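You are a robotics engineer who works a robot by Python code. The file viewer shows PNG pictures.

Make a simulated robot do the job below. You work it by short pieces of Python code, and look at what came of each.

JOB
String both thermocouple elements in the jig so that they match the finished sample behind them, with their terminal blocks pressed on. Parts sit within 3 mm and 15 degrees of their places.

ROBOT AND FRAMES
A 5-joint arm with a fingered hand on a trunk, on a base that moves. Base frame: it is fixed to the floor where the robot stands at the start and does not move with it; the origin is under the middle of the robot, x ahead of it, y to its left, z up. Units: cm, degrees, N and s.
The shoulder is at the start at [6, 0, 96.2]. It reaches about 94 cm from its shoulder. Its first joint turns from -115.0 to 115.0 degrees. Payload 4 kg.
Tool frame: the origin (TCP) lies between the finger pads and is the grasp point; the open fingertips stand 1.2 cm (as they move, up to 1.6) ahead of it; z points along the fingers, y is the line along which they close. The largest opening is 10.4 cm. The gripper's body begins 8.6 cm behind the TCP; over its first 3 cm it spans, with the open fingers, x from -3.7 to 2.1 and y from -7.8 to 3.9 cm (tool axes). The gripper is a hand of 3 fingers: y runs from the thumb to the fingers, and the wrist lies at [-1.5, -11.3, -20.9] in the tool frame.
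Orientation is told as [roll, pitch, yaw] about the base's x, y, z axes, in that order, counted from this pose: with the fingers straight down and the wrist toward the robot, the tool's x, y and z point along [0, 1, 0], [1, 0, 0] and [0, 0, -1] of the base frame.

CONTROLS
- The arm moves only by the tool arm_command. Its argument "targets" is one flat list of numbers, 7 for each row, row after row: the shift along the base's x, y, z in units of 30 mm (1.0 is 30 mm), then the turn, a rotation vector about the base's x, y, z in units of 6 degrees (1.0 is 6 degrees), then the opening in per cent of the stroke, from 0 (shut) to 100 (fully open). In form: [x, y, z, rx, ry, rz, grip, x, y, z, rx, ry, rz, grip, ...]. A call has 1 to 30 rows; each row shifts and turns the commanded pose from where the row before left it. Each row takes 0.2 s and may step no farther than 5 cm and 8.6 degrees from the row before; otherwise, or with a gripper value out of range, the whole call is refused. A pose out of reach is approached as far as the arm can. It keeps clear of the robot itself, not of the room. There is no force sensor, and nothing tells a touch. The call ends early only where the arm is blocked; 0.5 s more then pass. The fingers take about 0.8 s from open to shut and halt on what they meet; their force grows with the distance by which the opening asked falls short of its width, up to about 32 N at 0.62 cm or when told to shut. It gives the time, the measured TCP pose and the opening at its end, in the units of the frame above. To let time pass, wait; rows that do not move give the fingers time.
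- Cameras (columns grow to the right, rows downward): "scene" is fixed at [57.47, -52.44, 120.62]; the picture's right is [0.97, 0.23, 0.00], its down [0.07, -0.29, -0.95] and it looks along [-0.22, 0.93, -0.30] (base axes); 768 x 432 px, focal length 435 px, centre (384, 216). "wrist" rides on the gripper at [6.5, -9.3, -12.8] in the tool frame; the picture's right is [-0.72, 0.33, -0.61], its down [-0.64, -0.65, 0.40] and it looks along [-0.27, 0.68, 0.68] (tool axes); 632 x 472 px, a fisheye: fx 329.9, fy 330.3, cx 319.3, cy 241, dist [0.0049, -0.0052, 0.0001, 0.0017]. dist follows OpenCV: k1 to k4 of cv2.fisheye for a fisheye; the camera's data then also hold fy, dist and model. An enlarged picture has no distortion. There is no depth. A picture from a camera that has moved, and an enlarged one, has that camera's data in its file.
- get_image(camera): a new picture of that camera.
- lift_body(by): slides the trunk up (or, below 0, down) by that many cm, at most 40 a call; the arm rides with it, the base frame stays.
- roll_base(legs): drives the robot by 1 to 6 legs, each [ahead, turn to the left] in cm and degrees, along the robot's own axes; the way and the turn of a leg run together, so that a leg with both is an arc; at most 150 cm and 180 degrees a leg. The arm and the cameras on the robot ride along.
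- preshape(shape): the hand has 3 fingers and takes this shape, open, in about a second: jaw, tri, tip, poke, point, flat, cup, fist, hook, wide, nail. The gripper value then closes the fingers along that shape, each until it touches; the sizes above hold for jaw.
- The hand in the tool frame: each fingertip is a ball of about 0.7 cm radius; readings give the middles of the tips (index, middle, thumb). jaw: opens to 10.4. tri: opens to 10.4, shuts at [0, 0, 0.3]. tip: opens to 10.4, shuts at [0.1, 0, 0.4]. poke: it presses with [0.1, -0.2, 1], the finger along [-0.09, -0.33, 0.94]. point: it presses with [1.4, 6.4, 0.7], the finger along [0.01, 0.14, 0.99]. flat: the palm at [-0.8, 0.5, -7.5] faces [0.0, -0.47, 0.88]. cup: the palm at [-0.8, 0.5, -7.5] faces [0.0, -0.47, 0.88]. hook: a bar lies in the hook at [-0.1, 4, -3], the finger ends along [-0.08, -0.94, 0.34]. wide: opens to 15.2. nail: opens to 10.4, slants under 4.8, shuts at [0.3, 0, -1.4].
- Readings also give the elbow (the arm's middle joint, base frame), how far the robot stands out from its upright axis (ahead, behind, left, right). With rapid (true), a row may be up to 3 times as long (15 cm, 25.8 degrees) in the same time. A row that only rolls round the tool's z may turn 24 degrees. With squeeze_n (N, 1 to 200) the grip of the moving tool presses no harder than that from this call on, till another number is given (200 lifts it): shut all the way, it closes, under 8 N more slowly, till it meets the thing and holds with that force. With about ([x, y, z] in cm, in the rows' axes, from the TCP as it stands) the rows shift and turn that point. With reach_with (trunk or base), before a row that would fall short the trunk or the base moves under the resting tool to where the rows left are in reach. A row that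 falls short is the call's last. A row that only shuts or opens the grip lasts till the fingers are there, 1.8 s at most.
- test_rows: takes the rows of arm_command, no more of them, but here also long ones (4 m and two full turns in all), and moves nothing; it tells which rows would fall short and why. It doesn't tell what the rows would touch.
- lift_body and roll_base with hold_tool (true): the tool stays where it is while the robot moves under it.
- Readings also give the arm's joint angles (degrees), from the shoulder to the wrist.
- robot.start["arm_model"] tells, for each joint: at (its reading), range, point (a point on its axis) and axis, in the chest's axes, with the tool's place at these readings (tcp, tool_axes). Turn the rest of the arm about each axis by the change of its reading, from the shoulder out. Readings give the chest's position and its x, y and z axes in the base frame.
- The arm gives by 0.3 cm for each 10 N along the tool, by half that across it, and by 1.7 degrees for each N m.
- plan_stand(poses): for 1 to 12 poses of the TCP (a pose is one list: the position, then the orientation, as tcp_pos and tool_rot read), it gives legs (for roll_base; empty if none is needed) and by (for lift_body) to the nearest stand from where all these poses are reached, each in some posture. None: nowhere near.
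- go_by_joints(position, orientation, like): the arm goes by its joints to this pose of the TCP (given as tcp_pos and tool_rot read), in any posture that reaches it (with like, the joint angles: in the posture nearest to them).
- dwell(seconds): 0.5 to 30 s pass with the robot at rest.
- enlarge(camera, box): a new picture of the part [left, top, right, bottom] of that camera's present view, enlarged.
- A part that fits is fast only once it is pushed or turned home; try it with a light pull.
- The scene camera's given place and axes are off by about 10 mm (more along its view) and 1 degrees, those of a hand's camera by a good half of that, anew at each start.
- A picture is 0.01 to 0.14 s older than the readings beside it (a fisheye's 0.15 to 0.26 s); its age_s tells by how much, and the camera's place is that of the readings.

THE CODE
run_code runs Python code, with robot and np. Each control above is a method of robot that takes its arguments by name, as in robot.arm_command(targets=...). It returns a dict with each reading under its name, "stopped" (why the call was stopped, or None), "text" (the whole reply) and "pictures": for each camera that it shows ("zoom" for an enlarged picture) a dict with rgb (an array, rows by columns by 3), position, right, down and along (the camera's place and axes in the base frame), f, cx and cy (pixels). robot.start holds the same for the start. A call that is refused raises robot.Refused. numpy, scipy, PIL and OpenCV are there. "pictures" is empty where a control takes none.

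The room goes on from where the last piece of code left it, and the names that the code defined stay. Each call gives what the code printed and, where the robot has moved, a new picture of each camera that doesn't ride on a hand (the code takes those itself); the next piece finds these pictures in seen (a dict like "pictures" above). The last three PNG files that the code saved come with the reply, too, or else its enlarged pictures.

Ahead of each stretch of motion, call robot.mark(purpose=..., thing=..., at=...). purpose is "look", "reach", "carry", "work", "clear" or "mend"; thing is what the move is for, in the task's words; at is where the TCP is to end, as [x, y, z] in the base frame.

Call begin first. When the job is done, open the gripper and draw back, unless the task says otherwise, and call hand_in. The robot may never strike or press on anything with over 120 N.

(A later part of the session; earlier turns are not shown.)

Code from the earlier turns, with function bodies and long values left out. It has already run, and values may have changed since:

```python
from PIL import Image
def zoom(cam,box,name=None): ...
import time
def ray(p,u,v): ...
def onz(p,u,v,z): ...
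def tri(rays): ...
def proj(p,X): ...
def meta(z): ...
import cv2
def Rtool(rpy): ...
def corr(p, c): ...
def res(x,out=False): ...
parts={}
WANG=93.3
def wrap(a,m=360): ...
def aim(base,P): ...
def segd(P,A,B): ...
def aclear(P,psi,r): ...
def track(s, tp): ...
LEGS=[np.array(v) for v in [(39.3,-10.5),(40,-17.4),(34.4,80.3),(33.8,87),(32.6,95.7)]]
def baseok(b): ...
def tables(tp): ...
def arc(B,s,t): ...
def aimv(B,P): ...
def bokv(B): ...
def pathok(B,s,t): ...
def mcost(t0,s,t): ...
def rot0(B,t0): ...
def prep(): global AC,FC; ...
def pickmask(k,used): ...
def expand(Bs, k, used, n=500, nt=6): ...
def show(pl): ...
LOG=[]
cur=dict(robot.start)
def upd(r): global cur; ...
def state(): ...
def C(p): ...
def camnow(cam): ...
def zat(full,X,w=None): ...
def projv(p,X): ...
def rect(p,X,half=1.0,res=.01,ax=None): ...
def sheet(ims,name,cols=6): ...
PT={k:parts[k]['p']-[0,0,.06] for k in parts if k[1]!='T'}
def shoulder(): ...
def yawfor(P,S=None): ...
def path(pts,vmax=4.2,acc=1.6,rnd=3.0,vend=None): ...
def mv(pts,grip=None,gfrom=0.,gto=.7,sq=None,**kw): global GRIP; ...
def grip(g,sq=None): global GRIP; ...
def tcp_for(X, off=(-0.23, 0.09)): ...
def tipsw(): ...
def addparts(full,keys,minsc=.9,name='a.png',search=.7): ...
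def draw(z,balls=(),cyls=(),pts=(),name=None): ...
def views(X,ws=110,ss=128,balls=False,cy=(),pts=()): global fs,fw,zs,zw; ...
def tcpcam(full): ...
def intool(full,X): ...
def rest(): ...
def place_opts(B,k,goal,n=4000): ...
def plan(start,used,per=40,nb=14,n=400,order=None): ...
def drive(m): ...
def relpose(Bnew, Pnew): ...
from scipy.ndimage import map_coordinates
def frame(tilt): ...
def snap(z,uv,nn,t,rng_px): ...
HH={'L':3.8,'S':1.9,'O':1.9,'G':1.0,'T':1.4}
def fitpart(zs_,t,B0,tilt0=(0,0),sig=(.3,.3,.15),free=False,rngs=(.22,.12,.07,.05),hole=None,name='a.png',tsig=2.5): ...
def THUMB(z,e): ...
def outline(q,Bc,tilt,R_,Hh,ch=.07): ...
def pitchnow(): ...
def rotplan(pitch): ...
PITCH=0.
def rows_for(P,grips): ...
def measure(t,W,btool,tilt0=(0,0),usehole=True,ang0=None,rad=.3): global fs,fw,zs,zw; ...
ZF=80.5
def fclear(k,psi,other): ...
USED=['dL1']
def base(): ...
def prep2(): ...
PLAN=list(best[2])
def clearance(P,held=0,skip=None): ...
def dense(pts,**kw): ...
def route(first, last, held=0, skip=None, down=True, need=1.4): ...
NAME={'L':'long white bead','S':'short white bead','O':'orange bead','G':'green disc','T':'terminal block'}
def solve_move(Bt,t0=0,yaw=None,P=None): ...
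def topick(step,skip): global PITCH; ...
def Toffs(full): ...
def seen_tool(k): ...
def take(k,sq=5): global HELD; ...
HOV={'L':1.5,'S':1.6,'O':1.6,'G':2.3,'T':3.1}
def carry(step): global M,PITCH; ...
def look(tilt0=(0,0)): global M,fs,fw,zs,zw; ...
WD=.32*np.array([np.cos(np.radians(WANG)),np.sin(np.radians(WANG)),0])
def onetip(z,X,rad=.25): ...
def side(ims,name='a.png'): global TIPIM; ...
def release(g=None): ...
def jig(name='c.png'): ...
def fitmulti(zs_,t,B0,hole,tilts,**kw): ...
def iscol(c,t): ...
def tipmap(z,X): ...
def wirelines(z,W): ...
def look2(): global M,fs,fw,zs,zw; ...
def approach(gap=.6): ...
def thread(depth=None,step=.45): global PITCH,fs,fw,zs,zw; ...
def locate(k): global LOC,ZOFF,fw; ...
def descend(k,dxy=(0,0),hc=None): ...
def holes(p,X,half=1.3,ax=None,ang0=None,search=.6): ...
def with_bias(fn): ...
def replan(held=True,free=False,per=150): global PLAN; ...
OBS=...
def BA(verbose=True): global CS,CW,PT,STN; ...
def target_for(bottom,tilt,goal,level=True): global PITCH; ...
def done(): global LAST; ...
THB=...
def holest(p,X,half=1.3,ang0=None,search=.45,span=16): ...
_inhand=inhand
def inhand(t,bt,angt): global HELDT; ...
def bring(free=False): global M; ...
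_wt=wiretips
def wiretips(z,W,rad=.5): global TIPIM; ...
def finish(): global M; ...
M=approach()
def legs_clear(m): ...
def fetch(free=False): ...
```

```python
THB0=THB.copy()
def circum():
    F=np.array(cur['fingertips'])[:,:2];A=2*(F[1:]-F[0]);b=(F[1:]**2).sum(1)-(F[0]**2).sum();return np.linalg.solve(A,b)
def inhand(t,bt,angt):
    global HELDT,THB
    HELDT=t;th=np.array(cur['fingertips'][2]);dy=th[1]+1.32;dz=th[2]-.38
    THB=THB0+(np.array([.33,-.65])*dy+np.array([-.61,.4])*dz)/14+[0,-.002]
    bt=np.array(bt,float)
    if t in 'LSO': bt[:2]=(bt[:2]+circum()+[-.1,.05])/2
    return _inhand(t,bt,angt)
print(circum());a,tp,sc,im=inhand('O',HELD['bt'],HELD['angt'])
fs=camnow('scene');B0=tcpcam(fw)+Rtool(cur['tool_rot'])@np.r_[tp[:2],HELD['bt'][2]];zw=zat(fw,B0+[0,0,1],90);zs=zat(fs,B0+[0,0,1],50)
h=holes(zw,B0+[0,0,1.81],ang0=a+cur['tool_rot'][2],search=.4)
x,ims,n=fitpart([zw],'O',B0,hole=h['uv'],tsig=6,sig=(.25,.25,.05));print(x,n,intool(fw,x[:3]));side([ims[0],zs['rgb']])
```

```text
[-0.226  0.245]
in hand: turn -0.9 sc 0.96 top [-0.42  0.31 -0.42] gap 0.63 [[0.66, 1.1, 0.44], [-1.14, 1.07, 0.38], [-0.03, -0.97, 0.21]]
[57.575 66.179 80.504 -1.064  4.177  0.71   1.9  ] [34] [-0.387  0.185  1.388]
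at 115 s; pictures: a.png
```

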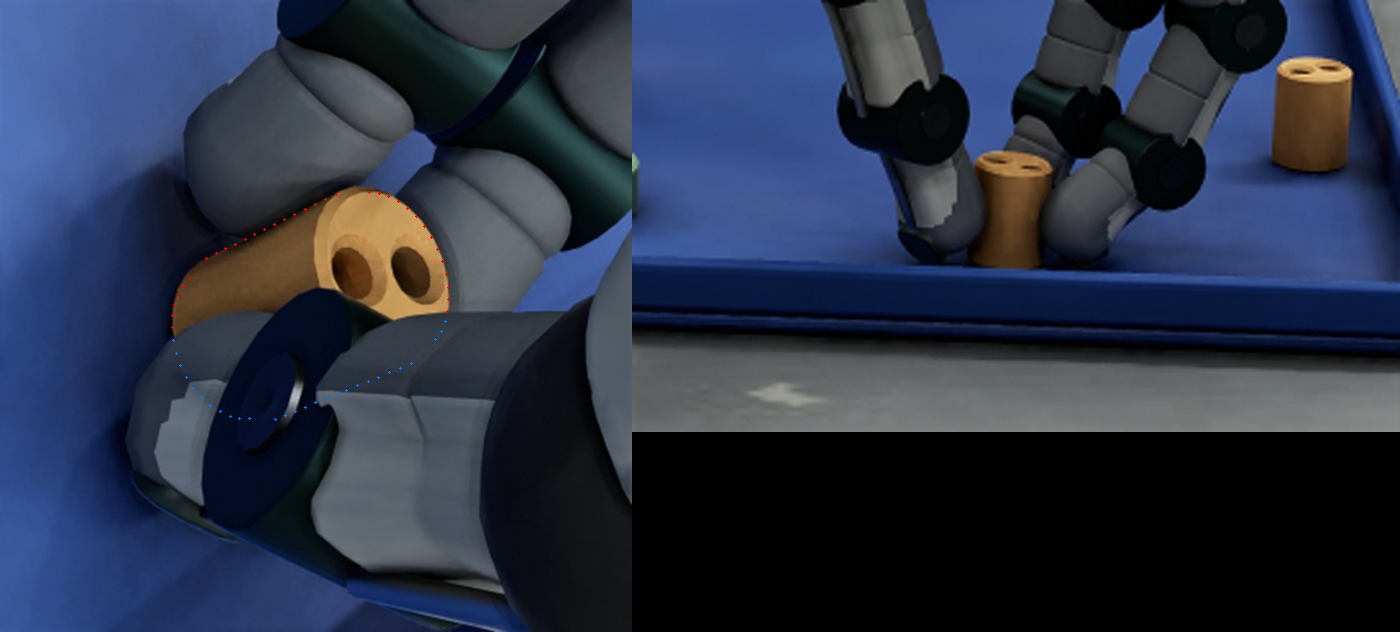

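```python
HELD['angt']=a;HELD['bt'][:2]=tp[:2]
def bring(free=False):
    global M
    b=replan(free=free);print([(s[0],np.round(s[1]).tolist(),np.round(s[4]).tolist()) for s in PLAN[:3]])
    M=carry(PLAN[0]);Image.open('a.png').save('c.png')
    if M['sc']>35 and abs(wrap(M['ang']-WANG,180))<7 and np.hypot(*M['tilt'])<7: M=approach();finish()
    else: print('CHECK')
bring()
```

```text
same order 1851
[('bO2', [0.0, 0.0, 0.0], [0.0, -56.0, -41.0]), ('bL1', [0.0, -20.0, -9.0], [0.0, 92.0, 39.0]), ('dG2', [0.0, 7.0, 0.0], [0.0, -27.0, -8.0])]
goal -34.6 r 73.1 q1 -70.0 [  0.  -56.4 -41.3] [43.4 38.9]
err [-0.09 -0.2  -0.1 ] t 118.1 tcp [70.96, 36.39, 109.49] rot [0.2, -0.2, 6.3] gap 0.52 base [-4.06, 32.18, -63.3] chest [-3.94, 32.04, 110.02] q [-69.8, 42.9, 0.0, 56.2, 0.0, 43.7, 0.3]
in hand: turn -0.6 sc 0.96 top [-0.41  0.2  -0.42] gap 0.52 [[0.58, 1.02, 0.35], [-1.07, 1.04, 0.46], [0.04, -1.02, 0.3]]
drive [[-55.5, -40.8]] off [-0.5  0.3  1.4]
t 121.4 tcp [49.88, 42.01, 109.54] rot [0.1, -0.2, -33.2] gap 0.53 base [-10.58, 86.45, -102.7] chest [-10.54, 86.44, 110.09] q [-69.8, 42.9, 0.0, 56.3, 0.0, 43.6, 0.3]
err [0.15 0.06 0.01] t 122.3 tcp [49.65, 41.44, 108.04] rot [-0.2, -0.1, -33.3] gap 0.53 base [-10.58, 86.45, -102.7] chest [-10.54, 86.45, 110.09] q [-69.3, 43.3, 0.0, 57.9, 0.0, 41.6, -0.2]
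tips -0.05 0.04 20 -87 | outline [-0.14  0.07] 15.1  holes ang 90.5 sc 0.95 yaw err -2.8 tilt [1.8 2.5] [28, 37] tool [-0.48  0.23  1.48] | tips sc 99 shift [ 0.13 -0.03  0.05] | wire-bottom [-0.11  0.09 -1.93]
err [-0.   -0.13  0.01] t 123.7 tcp [49.49, 41.4, 106.72] rot [-0.1, -2.0, -33.5] gap 0.53 base [-10.58, 86.45, -102.7] chest [-10.53, 86.44, 110.09] q [-69.2, 41.9, 0.0, 63.0, 0.0, 36.1, -0.2]
lines -0.12 sc 15 shift [0.09 0.09 0.06] tilt [ 0.9 -0.3] [27, 36] tool [-0.45  0.19  1.49] was [-0.48  0.23  1.48] | wire-bottom [ 0.05 -0.1  -0.62]
moved [ 0.12 -0.04 -2.19] asked [ 0.05 -0.1 ] -2.12 t 126.4 tcp [49.58, 41.38, 104.55] rot [-0.1, -2.0, -33.5] gap 0.6 base [-10.58, 86.45, -102.7] chest [-10.54, 86.43, 110.09] q [-69.2, 43.0, 0.0, 64.7, 0.0, 33.4, -0.2]
at 126 s; pictures: scene, c.png, b.png, a.png
```

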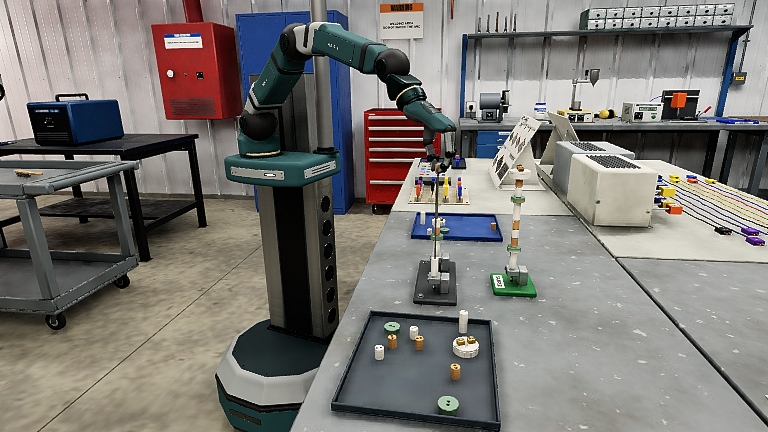

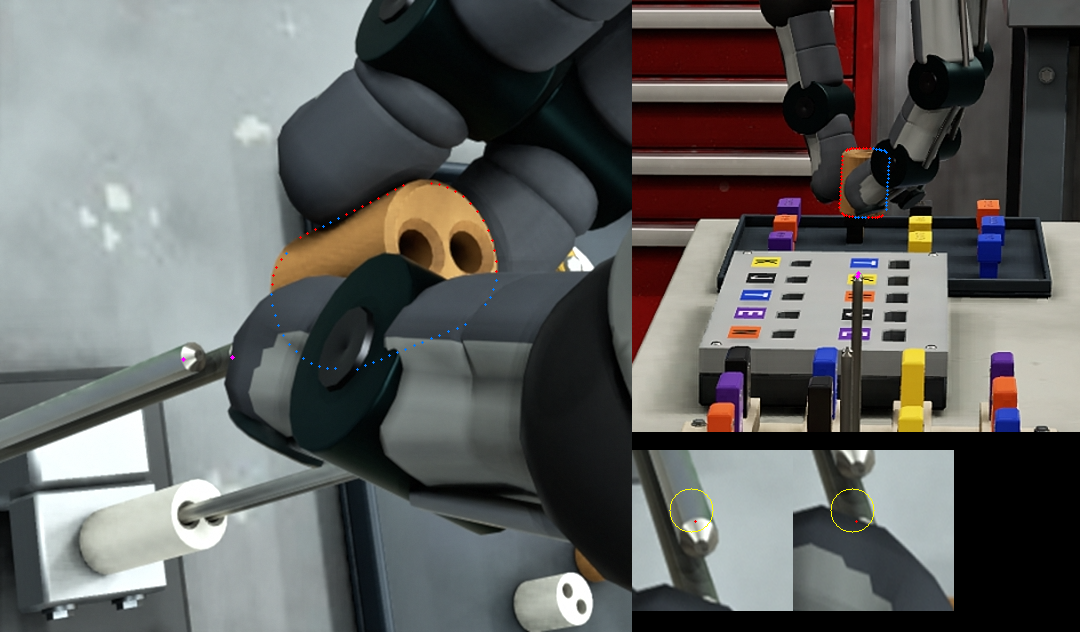

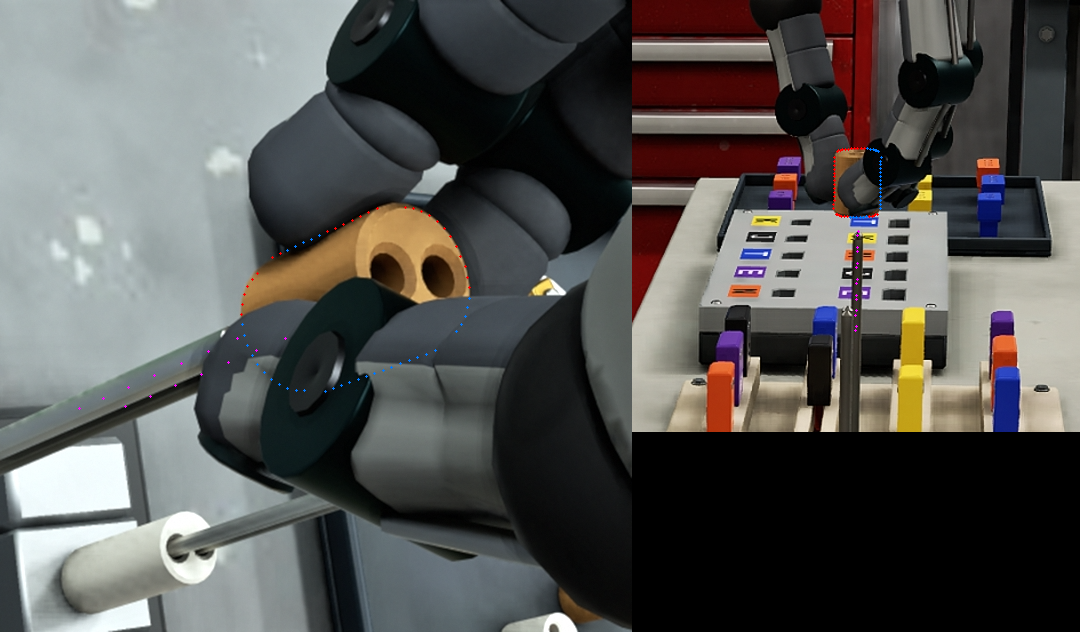

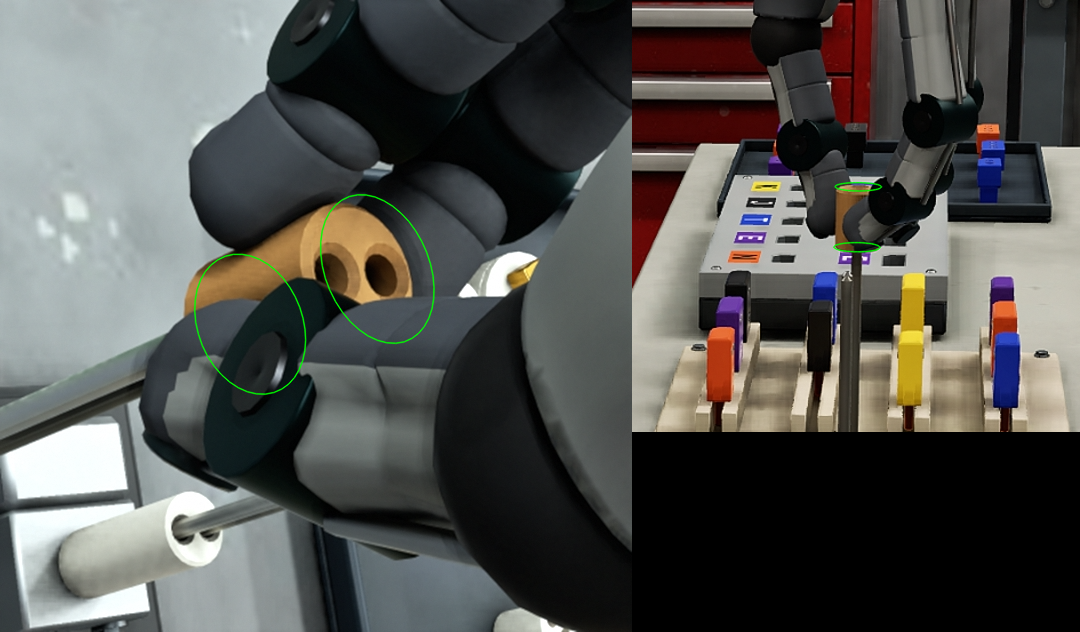

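```python
OBS.pop();HOV.update(L=1.9,S=2.3,O=2.3)
def replan(held=True,free=False,per=450,runs=2):
    global PLAN
    if held:
        k=HELD['k'];goal=cur['tool_rot'][2]+wrap(WANG-HELD['angt']-cur['tool_rot'][2],180);st=place_opts(base(),k,goal,n=12000);order=[s[0] for s in PLAN[1:]]
    else: st=[(0.,base(),[])];order=[s[0] for s in PLAN]
    b=min([with_bias(lambda:plan(st,USED,per=per,nb=1,n=400,order=order)) for _ in range(runs)],key=lambda l:l[0]);print('same order',round(b[0]))
    if free or b[0]>1e8:
        c=with_bias(lambda:plan(st,USED,per=80,nb=40,n=300));print('free order',round(c[0]))
        if c[0]<1e8:
            o=[s[0] for s in c[2]][(1 if held else 0):];d=with_bias(lambda:plan(st,USED,per=per,nb=1,n=400,order=o));b=min([b,c,d],key=lambda l:l[0])
    assert b[0]<1e8;PLAN=list(b[2]);return b
done();t_=time.time();show(replan(held=False,free=True));print(time.time()-t_)
```

```text
t 127.5 tcp [49.47, 41.35, 104.65] rot [-0.1, -2.0, -33.5] gap 1.97 base [-10.58, 86.45, -102.7] chest [-10.54, 86.45, 110.09] q [-69.2, 43.0, 0.0, 64.7, 0.0, 33.4, -0.2]
[[0.59, 1.78, 0.41], [-1.21, 1.78, 0.34], [-0.01, -1.88, 0.35]]
same order 1702
free order 1699
cost 1689
bL1 [ 0. -7.  0.] [  -9.   93. -103.] psi -15 r 54 | [ 0. 91. 40.] [  2.   5. -63.] psi 41 r 61
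dG2 [0. 0. 0.] [  2.   5. -63.] psi -4 r 51 | [  0. -29. -16.] [ -7.  33. -79.] psi 2 r 57
dO3 [  0.   8. -20.] [ -7.  25. -99.] psi -15 r 66 | [  0. -46.   1.] [ -1.  70. -98.] psi -35 r 62
dS2 [0. 0. 0.] [ -1.  70. -98.] psi -53 r 74 | [ 0. 41.  0.] [ -6.  30. -98.] psi 5 r 58
dO2 [0. 0. 0.] [ -6.  30. -98.] psi -15 r 58 | [ 0. 49. 42.] [  4. -17. -56.] psi 49 r 67
dL2 [  0. -36.   0.] [-16.  13. -56.] psi 6 r 69 | [ 0. 35. -0.] [  4. -16. -56.] psi 49 r 67
dG1 [0. 0. 0.] [  4. -16. -56.] psi 42 r 51 | [  0. -89. -48.] [ -11.   69. -104.] psi -29 r 71
bG1 [  0. -22.  16.] [ -9.  91. -88.] psi -17 r 61 | [ 0. 61. -2.] [ -8.  29. -89.] psi 16 r 60
dS1 [0. 0. 0.] [ -8.  29. -89.] psi -12 r 57 | [ 0. 29. 16.] [ -3.   1. -73.] psi 33 r 62
dO1 [0. 0. 0.] [ -3.   1. -73.] psi 16 r 49 | [  0. -43.  -6.] [-13.  42. -79.] psi -7 r 63
bS1 [0. 0. 0.] [-13.  42. -79.] psi 25 r 64 | [  0. -21. -18.] [-14.  62. -97.] psi -15 r 66
bO3 [  0. -45. -12.] [  -4.  106. -109.] psi -23 r 74 | [ 0. 98. 49.] [  5.  11. -60.] psi 39 r 54
bT [  0. -19.   6.] [ -5.  27. -55.] psi 47 r 72 | [  0. -19. -38.] [-10.  44. -93.] psi 1 r 60
dT [0. 0. 0.] [-10.  44. -93.] psi -23 r 73 | [ 0. 59. 32.] [  3. -12. -61.] psi 45 r 64
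38.92974257469177
at 128 s; pictures: scene
```

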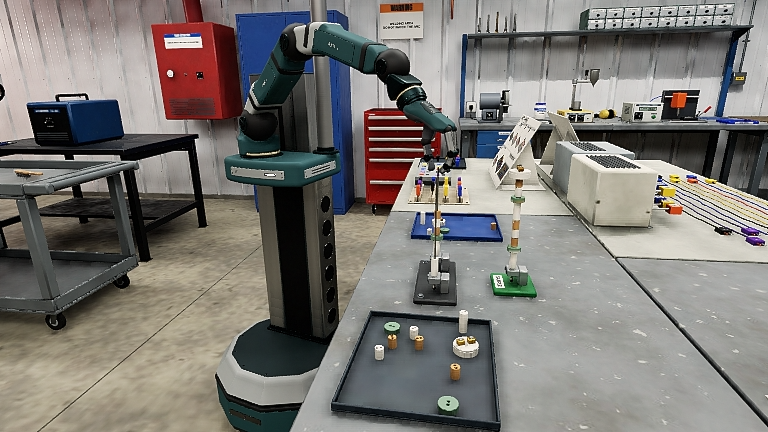

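```python
def fetch(free=False,re=True):
    if re: replan(held=False,free=free);print([(s[0],np.round(s[1]).tolist(),np.round(s[4]).tolist()) for s in PLAN[:3]])
    k=PLAN[0][0];topick(PLAN[0],LAST);jig();descend(k);sc=take(k);return sc
fetch(re=False)
```

```text
bL1 psi -15.2 r 54.2 q1 -87.5 fc 0.30 arm 25.8
err [-0.08  0.06 -0.16] t 130.1 tcp [40.61, 67.69, 109.64] rot [0.0, 0.0, -15.4] gap 2.0 base [-10.58, 86.45, -102.7] chest [-10.54, 86.46, 110.09] q [-87.5, 9.4, 0.0, 107.0, 0.0, 26.7, -0.1]
drive [[-7.2, 0.0]] off [0.2 0.4 0. ]
t 131.4 tcp [42.21, 75.01, 109.81] rot [-0.1, 0.1, -15.3] gap 2.0 base [-8.77, 93.82, -102.7] chest [-8.95, 93.53, 110.12] q [-87.6, 9.4, 0.0, 107.0, 0.0, 26.7, -0.1]
err [-0.16 -0.38 -0.19] t 133.4 tcp [42.2, 74.4, 88.41] rot [-0.3, 0.2, -15.4] gap 2.0 base [-8.78, 93.81, -102.7] chest [-8.82, 93.42, 110.01] q [-87.3, 31.0, 0.0, 116.6, 0.0, -4.5, -0.3]
bL1 n 2 shift [ 0.23  0.02 -0.04] res 0.04 ang 33.0 tool [ 0.28 -0.05  4.13] zoff -0.03
err [0.21 0.2  0.02] t 135.1 tcp [42.52, 74.99, 83.42] rot [0.1, 0.1, -15.2] gap 2.0 base [-8.78, 93.81, -102.7] chest [-8.79, 93.41, 110.01] q [-87.8, 38.0, 0.0, 115.7, 0.0, -10.7, 0.2]
t 136.2 tcp [42.5, 75.0, 83.44] rot [0.1, 0.1, -15.2] gap 0.48 base [-8.78, 93.81, -102.7] chest [-8.8, 93.41, 110.01] q [-87.8, 38.0, 0.0, 115.8, 0.0, -10.7, 0.2]
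[[0.63, 0.96, 0.52], [-1.12, 1.16, 0.43], [-0.03, -1.07, 0.32]]
in hand: turn -0.0 sc 0.92 top [-0.43  0.3  -0.7 ] gap 0.62 [[0.63, 0.96, 0.52], [-1.12, 1.11, 0.49], [-0.03, -1.07, 0.32]]
at 137 s; pictures: scene, a.png, c.png, b.png
```

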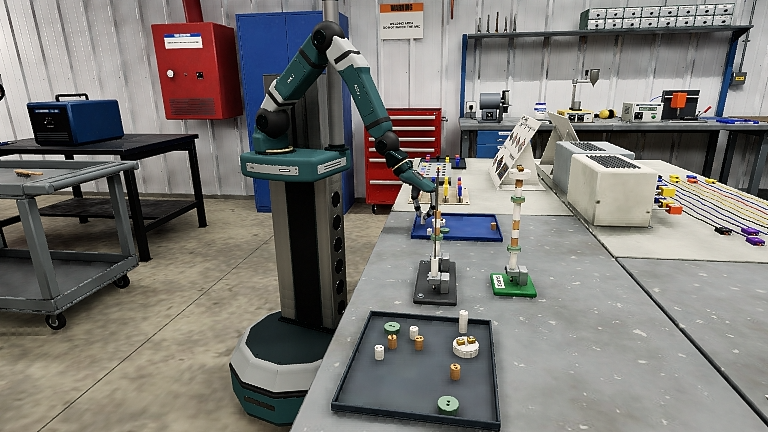

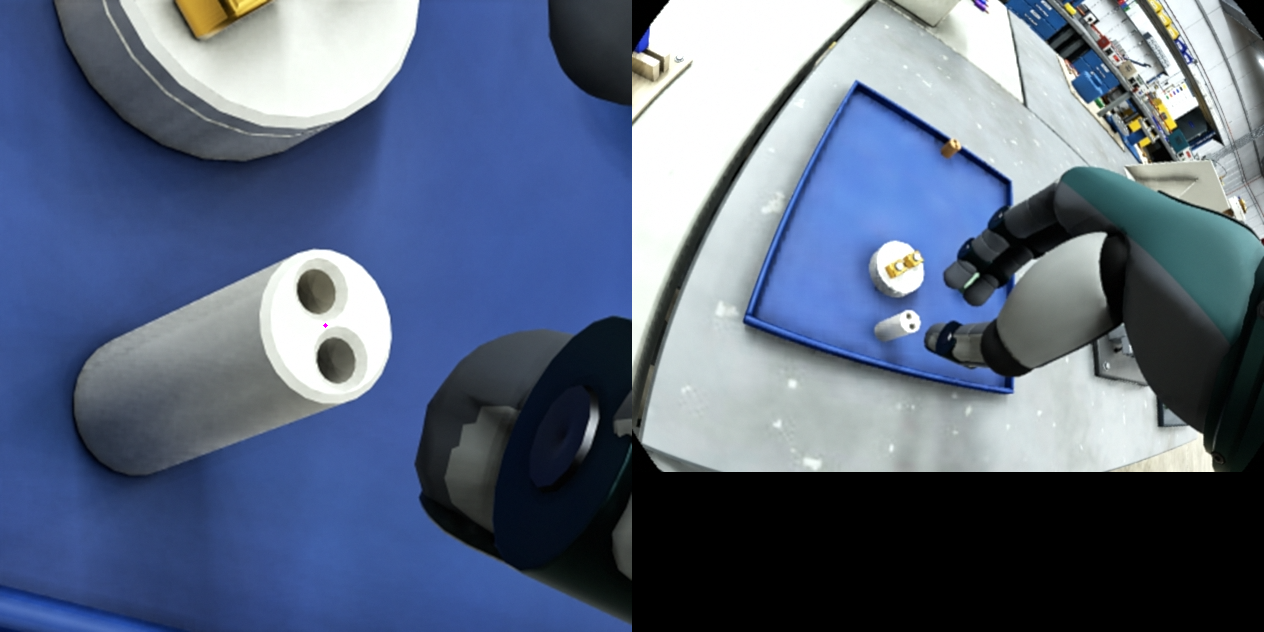

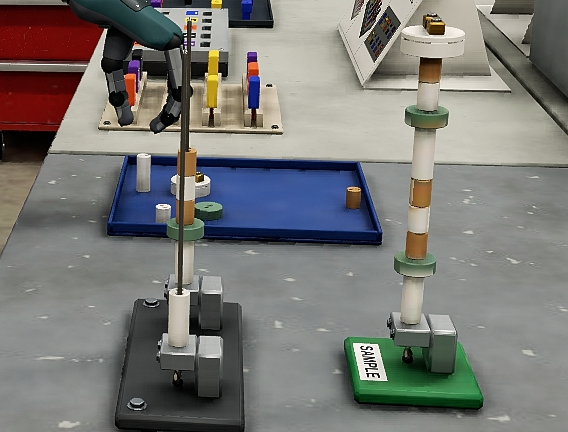

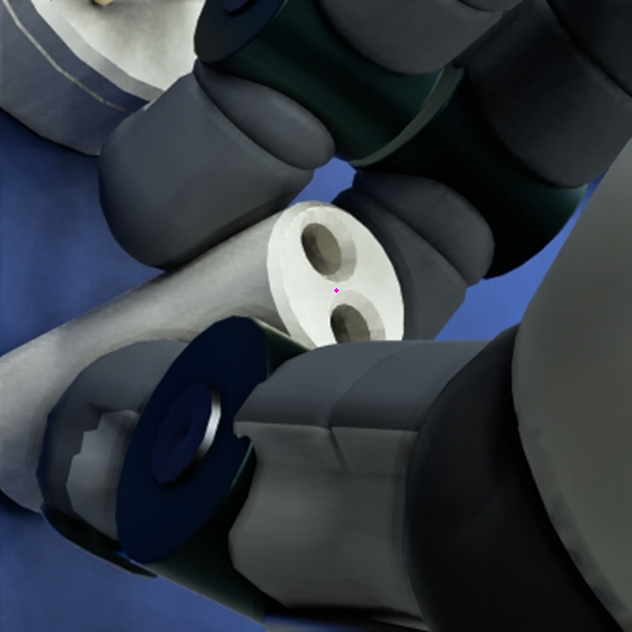

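```python
def heldfit(tilts=((0,0),(0,7),(0,-7),(7,0),(-7,0)),name='a.png'):
    global fw,fs
    t=HELD['k'][1];fw=camnow('wrist');fs=camnow('scene');Rt=Rtool(cur['tool_rot']);B0=tcpcam(fw)+Rt@HELD['bt'];zw=zat(fw,B0+[0,0,HH[t]/2],100);zs=zat(fs,B0+[0,0,HH[t]/2],60)
    h=holes(zw,B0+[0,0,HH[t]-.09],ang0=HELD['angt']+cur['tool_rot'][2],search=.4)
    best=None
    for tl in tilts:
        Bs=h['c']-frame(tl)[2]*(HH[t]-.09);x,ims,n=fitpart([zw],t,Bs,tl,hole=h['uv'],tsig=8,sig=(.3,.3,.06))
        q=C(zw);uv,nn=outline(q,x[:3],x[3:5],x[5],x[6]);s_=q['f']/np.linalg.norm(x[:3]-q['position']);e,ok,g=snap(zw,uv,nn,t,max(2.5,.06*s_));sc=(ok*np.exp(-(((e-uv)*nn).sum(1)/s_/.03)**2)).sum()
        if best is None or sc>best[0]: best=(sc,x,ims)
    sc,x,ims=best;tt=Rt.T@np.r_[x[3:5],0];print('sc %.0f'%sc,'tilt',x[3:5].round(1),'about tool x,y',tt[:2].round(1),'bottom',intool(fw,x[:3]).round(2));side([ims[0],zs['rgb']],name);return x
x=heldfit()
```

```text
sc 21 tilt [-4.8  3.4] about tool x,y [ 2.  -5.5] bottom [-0.73  0.14  2.95]
at 137 s; pictures: a.png
```

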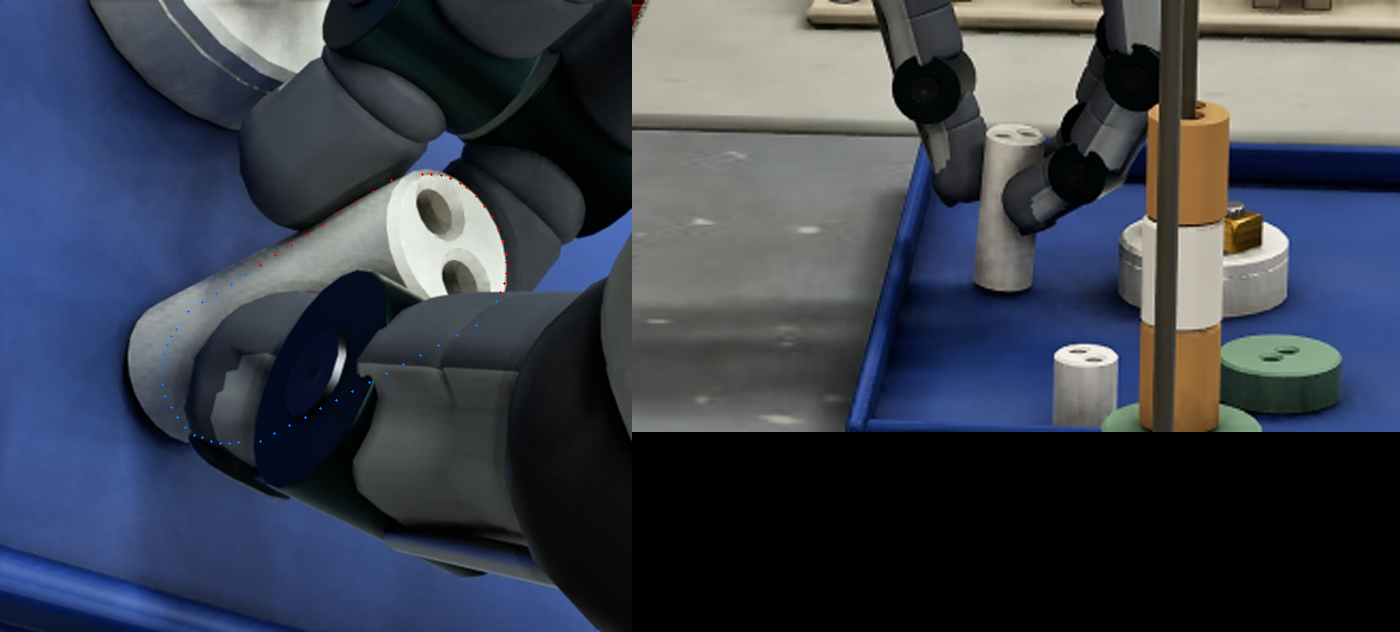

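```python
def iscol(c,t):
    c=np.asarray(c,float);r,g,b=c[...,0],c[...,1],c[...,2]
    if t=='O': return (r>1.25*b+8)&(r>g*1.12)&(r>40)
    if t=='G': return (g>r*1.13)&(g>b*.9)&(g>28)
    return (c.min(-1)>70)&(r>=b*(.8 if cur['tcp_pos'][2]<95 else .96))&(r<b*1.35)&(g<r*1.12)
x=heldfit(((0,0),(0,5),(4,4),(4,0),(6,6)))
```

```text
sc 34 tilt [3.6 5.8] about tool x,y [6.6 1.9] bottom [-0.33 -0.09  2.96]
at 137 s; pictures: a.png
```

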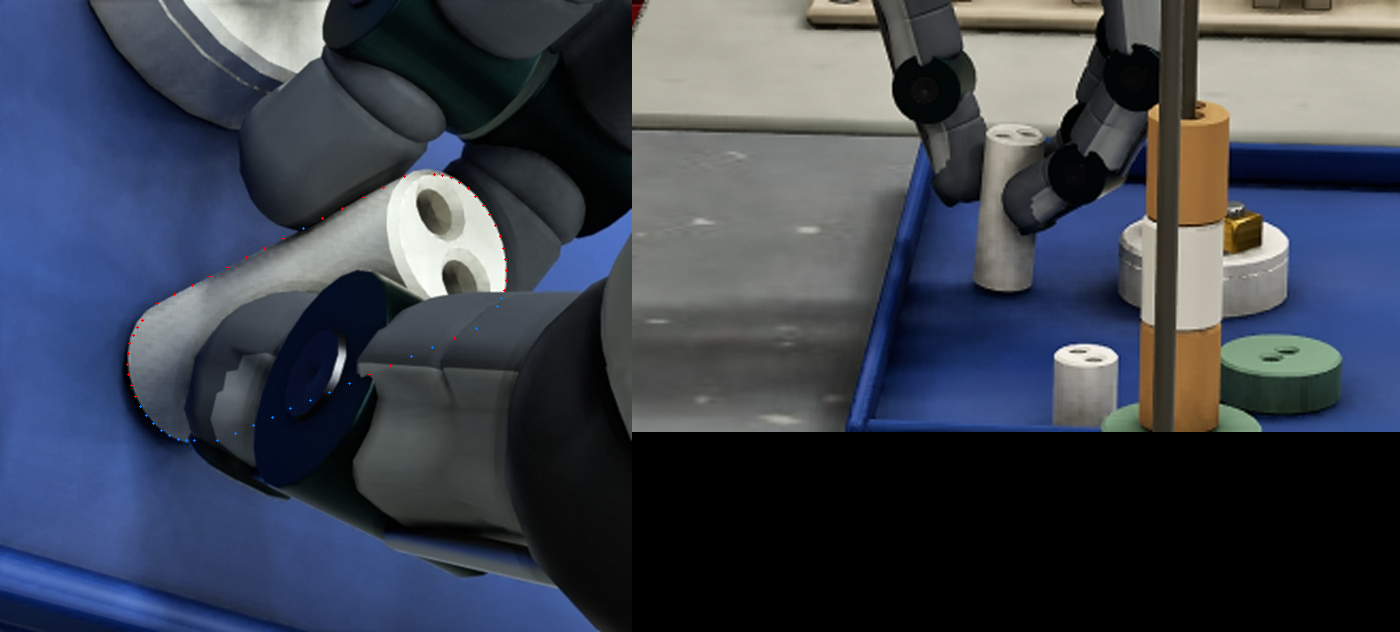

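```python
def tiltw():
    n_=Rtool(cur['tool_rot'])@HELD['nt'];return np.degrees([-n_[1],n_[0]])
def heldfit(name='b.png',first=False):
    # pose of the held part in the tool, from the hand camera
    global fw,HELDT,THB
    t=HELD['k'][1];HELDT=t;th=np.array(cur['fingertips'][2]);THB=THB0+(np.array([.33,-.65])*(th[1]+1.32)+np.array([-.61,.4])*(th[2]-.38))/14+[0,-.002]
    fw=camnow('wrist');Rt=Rtool(cur['tool_rot']);Tc=tcpcam(fw);bt=HELD['bt'].copy()
    if first and t in 'LSO': bt[:2]=circum()+[-.1,.05]
    top=Tc+Rt@(bt+HELD['nt']*(HH[t]-.09));zw=zat(fw,Tc+Rt@(bt+HELD['nt']*HH[t]/2),100)
    h=holes(zw,top,ang0=HELD['angt']+cur['tool_rot'][2],search=.4);best=None;t0=tiltw();good=h['sc']>.8
    for a in ((0,0),(5,0),(-4,0),(0,4),(0,-4)):
        tl=t0+(Rt@[a[0],a[1],0])[:2];Bs=(h['c'] if good else top)-frame(tl)[2]*(HH[t]-.09);x,ims,n=fitpart([zw],t,Bs,tl,hole=h['uv'] if good else None,tsig=4,sig=(.3,.3,.04))
        q=C(zw);uv,nn=outline(q,x[:3],x[3:5],x[5],x[6]);s_=q['f']/np.linalg.norm(x[:3]-q['position']);e,ok,g=snap(zw,uv,nn,t,max(2.5,.06*s_))
        sc=(ok*np.exp(-(((e-uv)*nn).sum(1)/s_/.03)**2)).sum()-.02*((x[3:5]-t0)**2).sum()
        if best is None or sc>best[0]: best=(sc,x,ims)
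    sc,x,ims=best;a=wrap(h['ang']-cur['tool_rot'][2]-HELD['angt'],180);tt=Rt.T@np.r_[x[3:5],0]
    print('in hand: holes %.2f turn %.1f | fit %.0f'%(h['sc'],a,sc),'tilt about tool x,y',tt[:2].round(1),'bottom',intool(fw,x[:3]).round(2),'gap',cur['finger_gap'],cur['fingertips'])
    cv2.circle(ims[0],tuple(np.round(h['uv']).astype(int)),2,(255,0,255),-1);Image.fromarray(ims[0]).save(name)
    if good: HELD['angt']+=a
    if sc>14: HELD['bt']=intool(fw,x[:3]);HELD['nt']=Rt.T@frame(x[3:5])[2]
    return good and sc>14
def take(k,sq=5):
    global HELD
    angt=parts[k]['ang']-cur['tool_rot'][2];grip(0,sq=sq);rest();f_=camnow('wrist');bz=tcpcam(f_)[2]*.6+cur['tcp_pos'][2]*.4-ZF
    HELD=dict(k=k,bt=np.array([-.2,0,bz]),angt=angt,nt=np.array([0,0,-1.]));USED.append(k);return heldfit(first=True)
def levelpitch():
    tx=np.r_[tiltw(),0]@Rtool(cur['tool_rot'])[:,0];want=pitchnow()-tx
    return 0. if abs(want)<2.5 else want*.8
def carry(step):
    global PITCH,M
    k,_,_,_,m2,B2,_=step;t=k[1];W=PT['tipA' if k[0]=='d' else 'tipB'];T=np.array(cur['tcp_pos']);bt=HELD['bt'];PITCH=levelpitch()
    gl=lambda:cur['tool_rot'][2]+wrap(WANG-HELD['angt']-cur['tool_rot'][2],180)
    m,E=solve_move(B2,m2[0],gl(),W);psi,r_,q1=aimv(E,W);lc=legs_clear(m);print('goal %.1f r %.1f q1 %.1f pitch %.1f'%(gl(),r_,q1,PITCH),m.round(1),np.round(lc,1));assert r_<75.5 and abs(q1)<109.5 and lc[0]>34.3 and lc[1]>26.5
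    robot.mark(purpose='carry',thing=NAME[t],at=[float(W[0]),float(W[1]),float(W[2]+bt[2]-1.5)])
    zc=max(108.2,W[2]+HOV[t]+.5)+bt[2];Pr=relpose(E,np.r_[W[:2],zc]);held=USED.pop()
    try: o=route(T+[0,0,7],Pr,held=bt[2],down=False,need=1.2)
    finally: USED.append(held)
    mv(o,rnd=4);heldfit()
    m,E=solve_move(B2,m2[0],gl(),W);psi,r_,q1=aimv(E,W);lc=legs_clear(m)
    if not(r_<75.5 and abs(q1)<109 and lc[0]>34.3 and lc[1]>26.5):
        replan(runs=1);m,E=solve_move(PLAN[0][5],PLAN[0][4][0],gl(),W)
    drive(m);return hover()
def hover():
    k=HELD['k'];t=k[1];W=PT['tipA' if k[0]=='d' else 'tipB'];f_=camnow('wrist');Tc=(tcpcam(f_)+cur['tcp_pos'])/2;Bc=np.array(cur['tcp_pos'])+Rtool(cur['tool_rot'])@HELD['bt']
    P=target_for(Bc,tiltw(),W+[0,0,HOV[t]]+(cur['tcp_pos']-Tc));mv([P],acc=1.2);rest()
    return look(tiltw())
HELD['nt']=Rtool(cur['tool_rot']).T@frame(x[3:5])[2];HELD['bt']=intool(fw,x[:3])
replan();M=carry(PLAN[0])
```

```text
same order 1697
goal 45.1 r 66.6 q1 -105.2 pitch -5.2 [-6.3 99.3 48.8] [39.8 33.9]
err [-1.95 -2.41 -2.88] t 139.4 tcp [54.46, 89.78, 108.28] rot [0.0, -5.3, 0.3] gap 0.4 base [-8.78, 93.81, -102.7] chest [-8.79, 93.42, 110.01] q [-103.3, 25.0, 0.0, 89.3, 0.0, 23.5, 0.1]
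in hand: holes 0.93 turn -2.0 | fit 32 tilt about tool x,y [-1.1  2.2] bottom [-0.34  0.04  2.97] gap 0.4 [[0.63, 0.96, 0.52], [-1.12, 1.11, 0.49], [0.03, -1.12, 0.44]]
drive [[0.0, -4.7], [101.0, 47.4]] off [ 0.5 -0.3  0.6]
t 145.5 tcp [51.11, 37.03, 108.38] rot [0.2, -5.3, 44.0] gap 0.4 base [2.57, -4.02, -59.3] chest [3.1, -3.45, 110.27] q [-103.4, 23.4, 0.0, 91.2, 0.0, 22.8, 0.1]
err [ 1.83 -3.86 -1.35] t 146.5 tcp [50.87, 36.95, 108.41] rot [0.3, -5.3, 44.0] gap 0.4 base [2.57, -4.02, -59.3] chest [3.08, -3.48, 110.27] q [-103.4, 23.1, 0.0, 91.7, 0.0, 22.5, 0.1]
tips -0.05 -0.02 101 102 | outline [-0.02  0.  ] 19.8 agree holes ang 91.1 sc 0.85 yaw err -2.2 tilt [ 2.6 -0.3] [33, 48] tool [-0.38 -0.01  2.88] | tips sc 99 shift [0.03 0.   0.02] | wire-bottom [-1.8   3.95 -0.57]
at 147 s; pictures: scene, b.png, a.png
```

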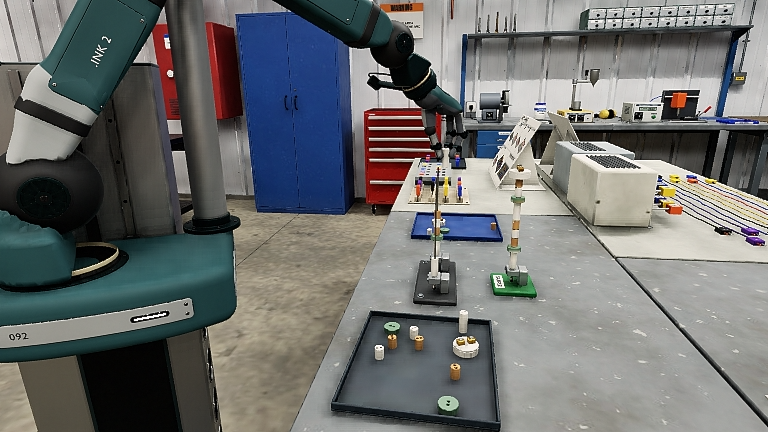

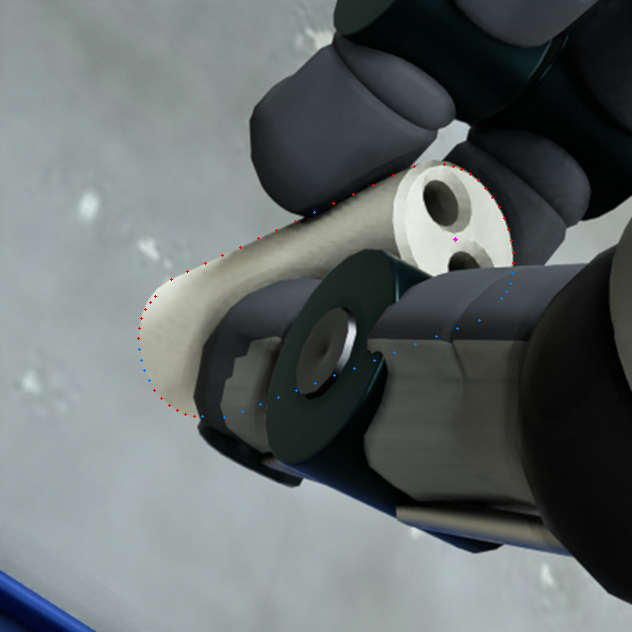

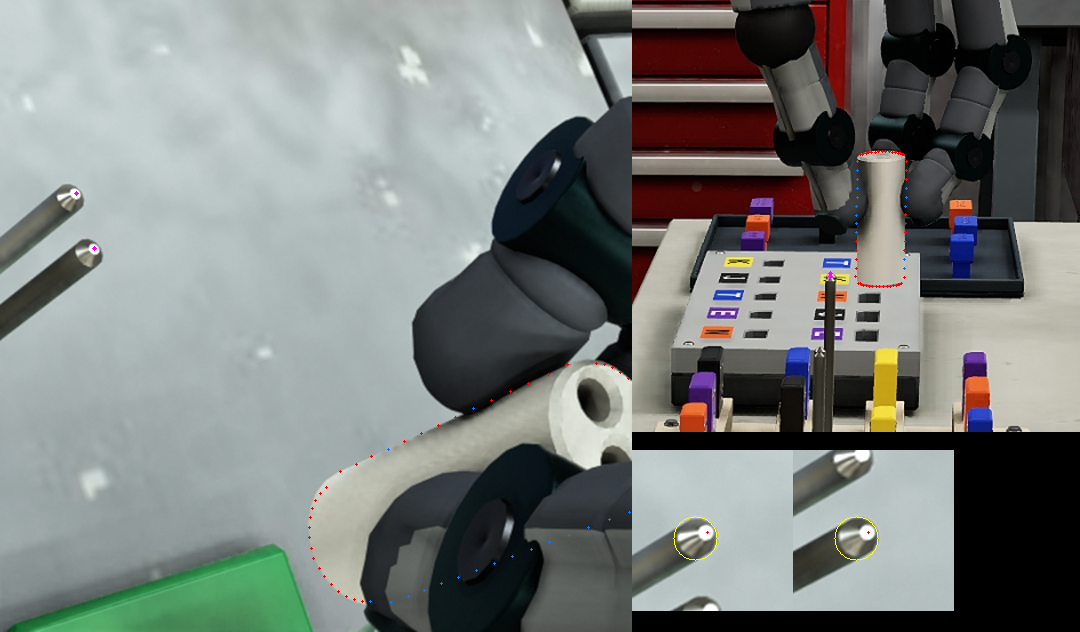

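```python
print({k:v for k,v in LOG[-2].items()})
T=np.array(cur['tcp_pos']);W=PT['tipB'];PITCH=None
for P in([T+[0,0,1.5]],[T+[0,0,1.5],T+[-.6,1.3,1.5],T+[-1.2,2.6,1.5],T+[-1.8,3.95,1.5]],[T+[-.6,.6,0],T+[-1.2,1.2,0]],[T+[1,1,0],T+[2,2,0]]):
    print(robot.test_rows(targets=rows_for(P,[0]*len(P)))['text']);print()
```

```text
{'stopped': None, 'clock': 146.5, 'tcp_pos': [50.87, 36.95, 108.41], 'tool_rot': [0.3, -5.3, 44.0], 'finger_gap': 0.4, 'shape': 'jaw', 'fingertips': [[0.63, 0.96, 0.52], [-1.12, 1.11, 0.49], [0.01, -1.1, 0.29]], 'joint angles': [-103.4, 23.1, 0.0, 91.7, 0.0, 22.5, 0.1], 'elbow': [17.42, 2.91, 139.72], 'out of reach, approached as far as the arm can': "row 1 (row 1: the arm would meet the robot's body; short by 0.7 cm and 1.0 degrees)", "joints allow a turn about the tool's z of": [0.0, 0.0], 'trunk travel left (down, up)': [-61.4, 37.6], 'robot x, y, heading': [2.57, -4.02, -59.3], 'stands out': [28.6, 28.6, 67.6, 32.6], 'chest position': [3.08, -3.48, 110.27], 'chest axes': [[0.5101, -0.8601, 0.0003], [0.8601, 0.5101, -0.0077], [0.0065, 0.0041, 1.0]]}
every row is in reach
fingertips at the last pose, as now bent (base frame): [[51.3, 38.2, 109.5], [52.4, 37.0, 109.5], [50.2, 36.3, 109.4]]

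would fall short: row 2, 3, 4 (row 2: the arm would meet the robot's body; short by 1.3 cm and 1.0 degrees; the last pose is in reach with the trunk moved by 25.0 cm; with reach_with the robot looks for a place from which the rows are in reach)
fingertips at the last pose, as now bent (base frame): [[49.4, 42.2, 109.5], [50.6, 41.0, 109.5], [48.4, 40.2, 109.4]]

would fall short: row 1, 2 (row 1: the arm would meet the robot's body; short by 0.8 cm and 1.0 degrees; the last pose is in reach with the trunk moved by 25.0 cm; with reach_with the robot looks for a place from which the rows are in reach)
fingertips at the last pose, as now bent (base frame): [[50.0, 39.4, 108.0], [51.2, 38.2, 108.0], [49.0, 37.5, 107.9]]

every row is in reach
fingertips at the last pose, as now bent (base frame): [[53.3, 40.2, 108.0], [54.4, 39.0, 108.0], [52.2, 38.3, 107.9]]
at 147 s; pictures: scene
```

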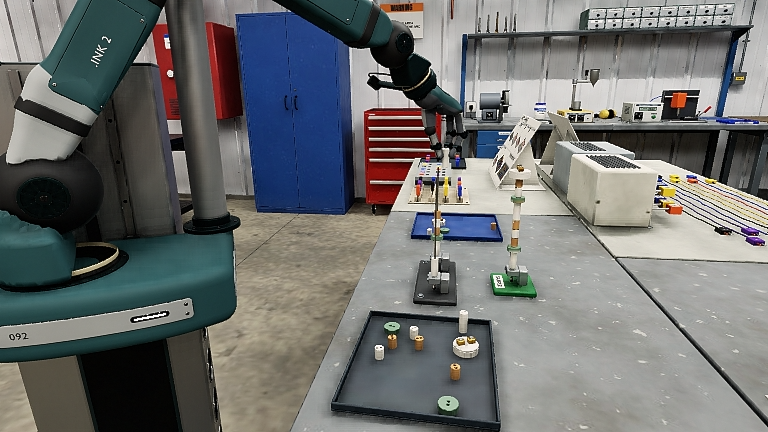

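```python
def upd(r):
    global cur
    cur=r;LOG.append({k:v for k,v in r.items() if k not in('pictures','text')})
    if r.get('stopped') or any(k.startswith('out of reach') for k in r): print(r['text']);raise RuntimeError('move fell short')
    return r
robot.mark(purpose='mend',thing='long white bead',at=[49.5,40.8,109.7])
W=PT['tipB'];E=arc(base(),0.,7.);print(aimv(E,W));T=np.array(cur['tcp_pos']);PITCH=None
Pr=relpose(E,np.r_[W[:2]+[-.25,.2],111.2]);print(Pr)
mv([T+[0,0,2.5],Pr],rnd=1.5);drive([0,0,7.]);print(cur['chest axes'])
robot.mark(purpose='carry',thing='long white bead',at=[49.5,40.8,106])
M=hover()
```

```text
(np.float64(47.762446147071785), np.float64(65.76077734885972), np.float64(-100.06244614707178))
[ 54.36   34.963 111.2  ]
err [-0.01  0.12 -0.06] t 148.2 tcp [54.35, 35.08, 111.14] rot [0.0, -5.6, 40.7] gap 0.4 base [2.57, -4.02, -59.3] chest [3.1, -3.46, 110.27] q [-100.1, 23.5, 0.0, 86.4, 0.0, 27.2, 0.1]
drive [[0.0, 7.0]] off [-0.3  0.1  0. ]
t 149.2 tcp [49.28, 41.09, 111.04] rot [0.1, -5.6, 47.6] gap 0.4 base [2.26, -3.88, -52.3] chest [3.06, -3.3, 110.06] q [-100.1, 23.4, 0.0, 86.7, 0.0, 27.0, 0.1]
[[0.6101, -0.7923, 0.0001], [0.7923, 0.6101, -0.0083], [0.0065, 0.0051, 1.0]]
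err [-0.01 -0.18 -0.04] t 149.9 tcp [49.02, 40.68, 109.63] rot [0.1, -4.4, 47.6] gap 0.4 base [2.26, -3.88, -52.4] chest [3.03, -3.29, 110.06] q [-100.1, 23.9, 0.0, 87.6, 0.0, 26.7, -0.1]
tips 0.11 0.2 31 56 | outline [0.15 0.2 ] 20.7 agree holes ang 94.5 sc 0.94 yaw err 1.2 tilt [1.8 0.2] [41, 51] tool [-0.38 -0.04  2.89] | tips sc 99 shift [-0.06 -0.18 -0.08] | wire-bottom [ 0.05  0.3  -2.  ]
at 150 s; pictures: scene, a.png
```

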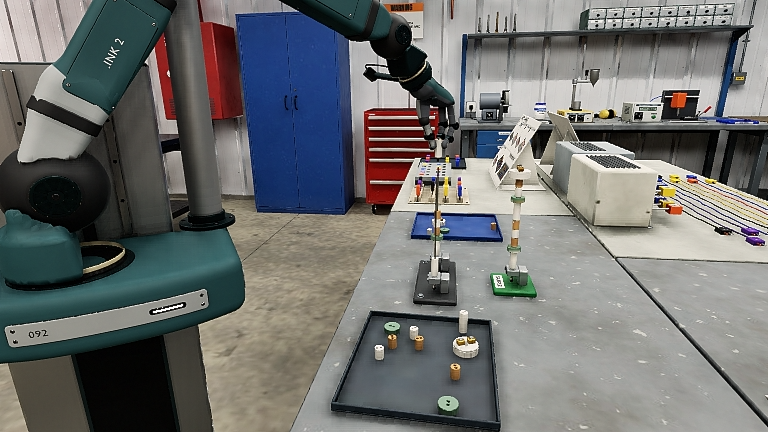

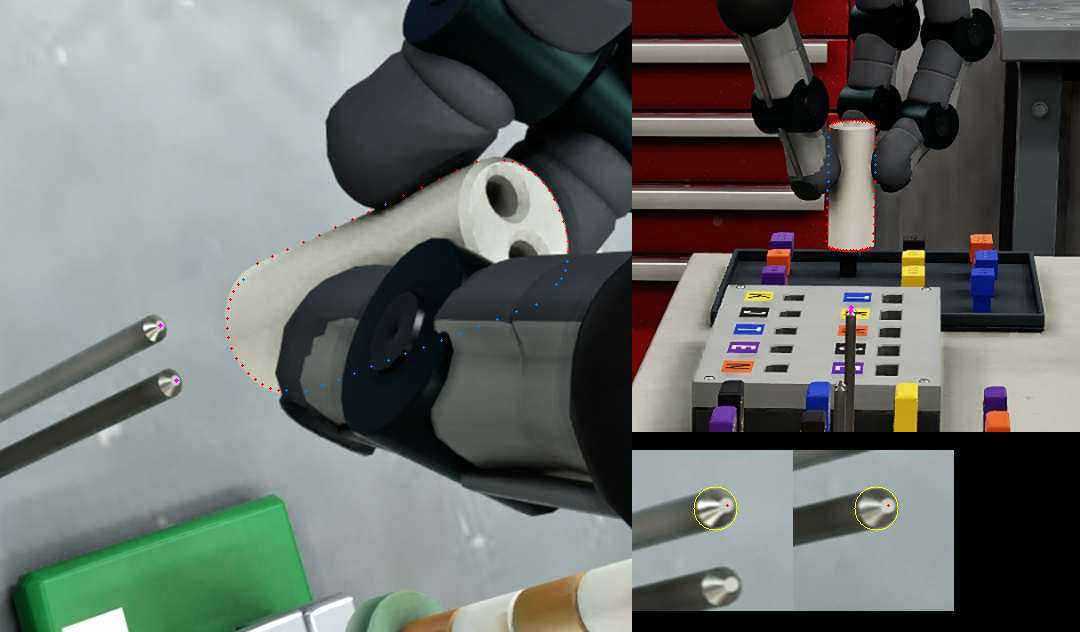

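```python
M=approach();finish()
```

```text
err [-0.04 -0.13 -0.09] t 151.4 tcp [49.14, 41.02, 108.19] rot [0.1, -3.1, 47.7] gap 0.4 base [2.26, -3.88, -52.4] chest [3.03, -3.28, 110.06] q [-100.3, 25.8, 0.0, 86.8, 0.0, 26.9, 0.1]
lines 0.10 sc 39 shift [ 0.02 -0.09  0.09] tilt [1.  1.1] [42, 51] tool [-0.35 -0.03  2.88] was [-0.38 -0.04  2.89] | wire-bottom [ 0.04 -0.04 -0.58]
moved [-0.03  0.05 -2.52] asked [ 0.04 -0.04] -2.58 t 154.2 tcp [49.09, 41.06, 105.68] rot [0.1, -3.1, 47.7] gap 0.4 base [2.26, -3.88, -52.4] chest [3.03, -3.29, 110.06] q [-100.2, 27.2, 0.0, 88.9, 0.0, 23.4, 0.1]
at 154 s; pictures: scene, b.png, a.png
```

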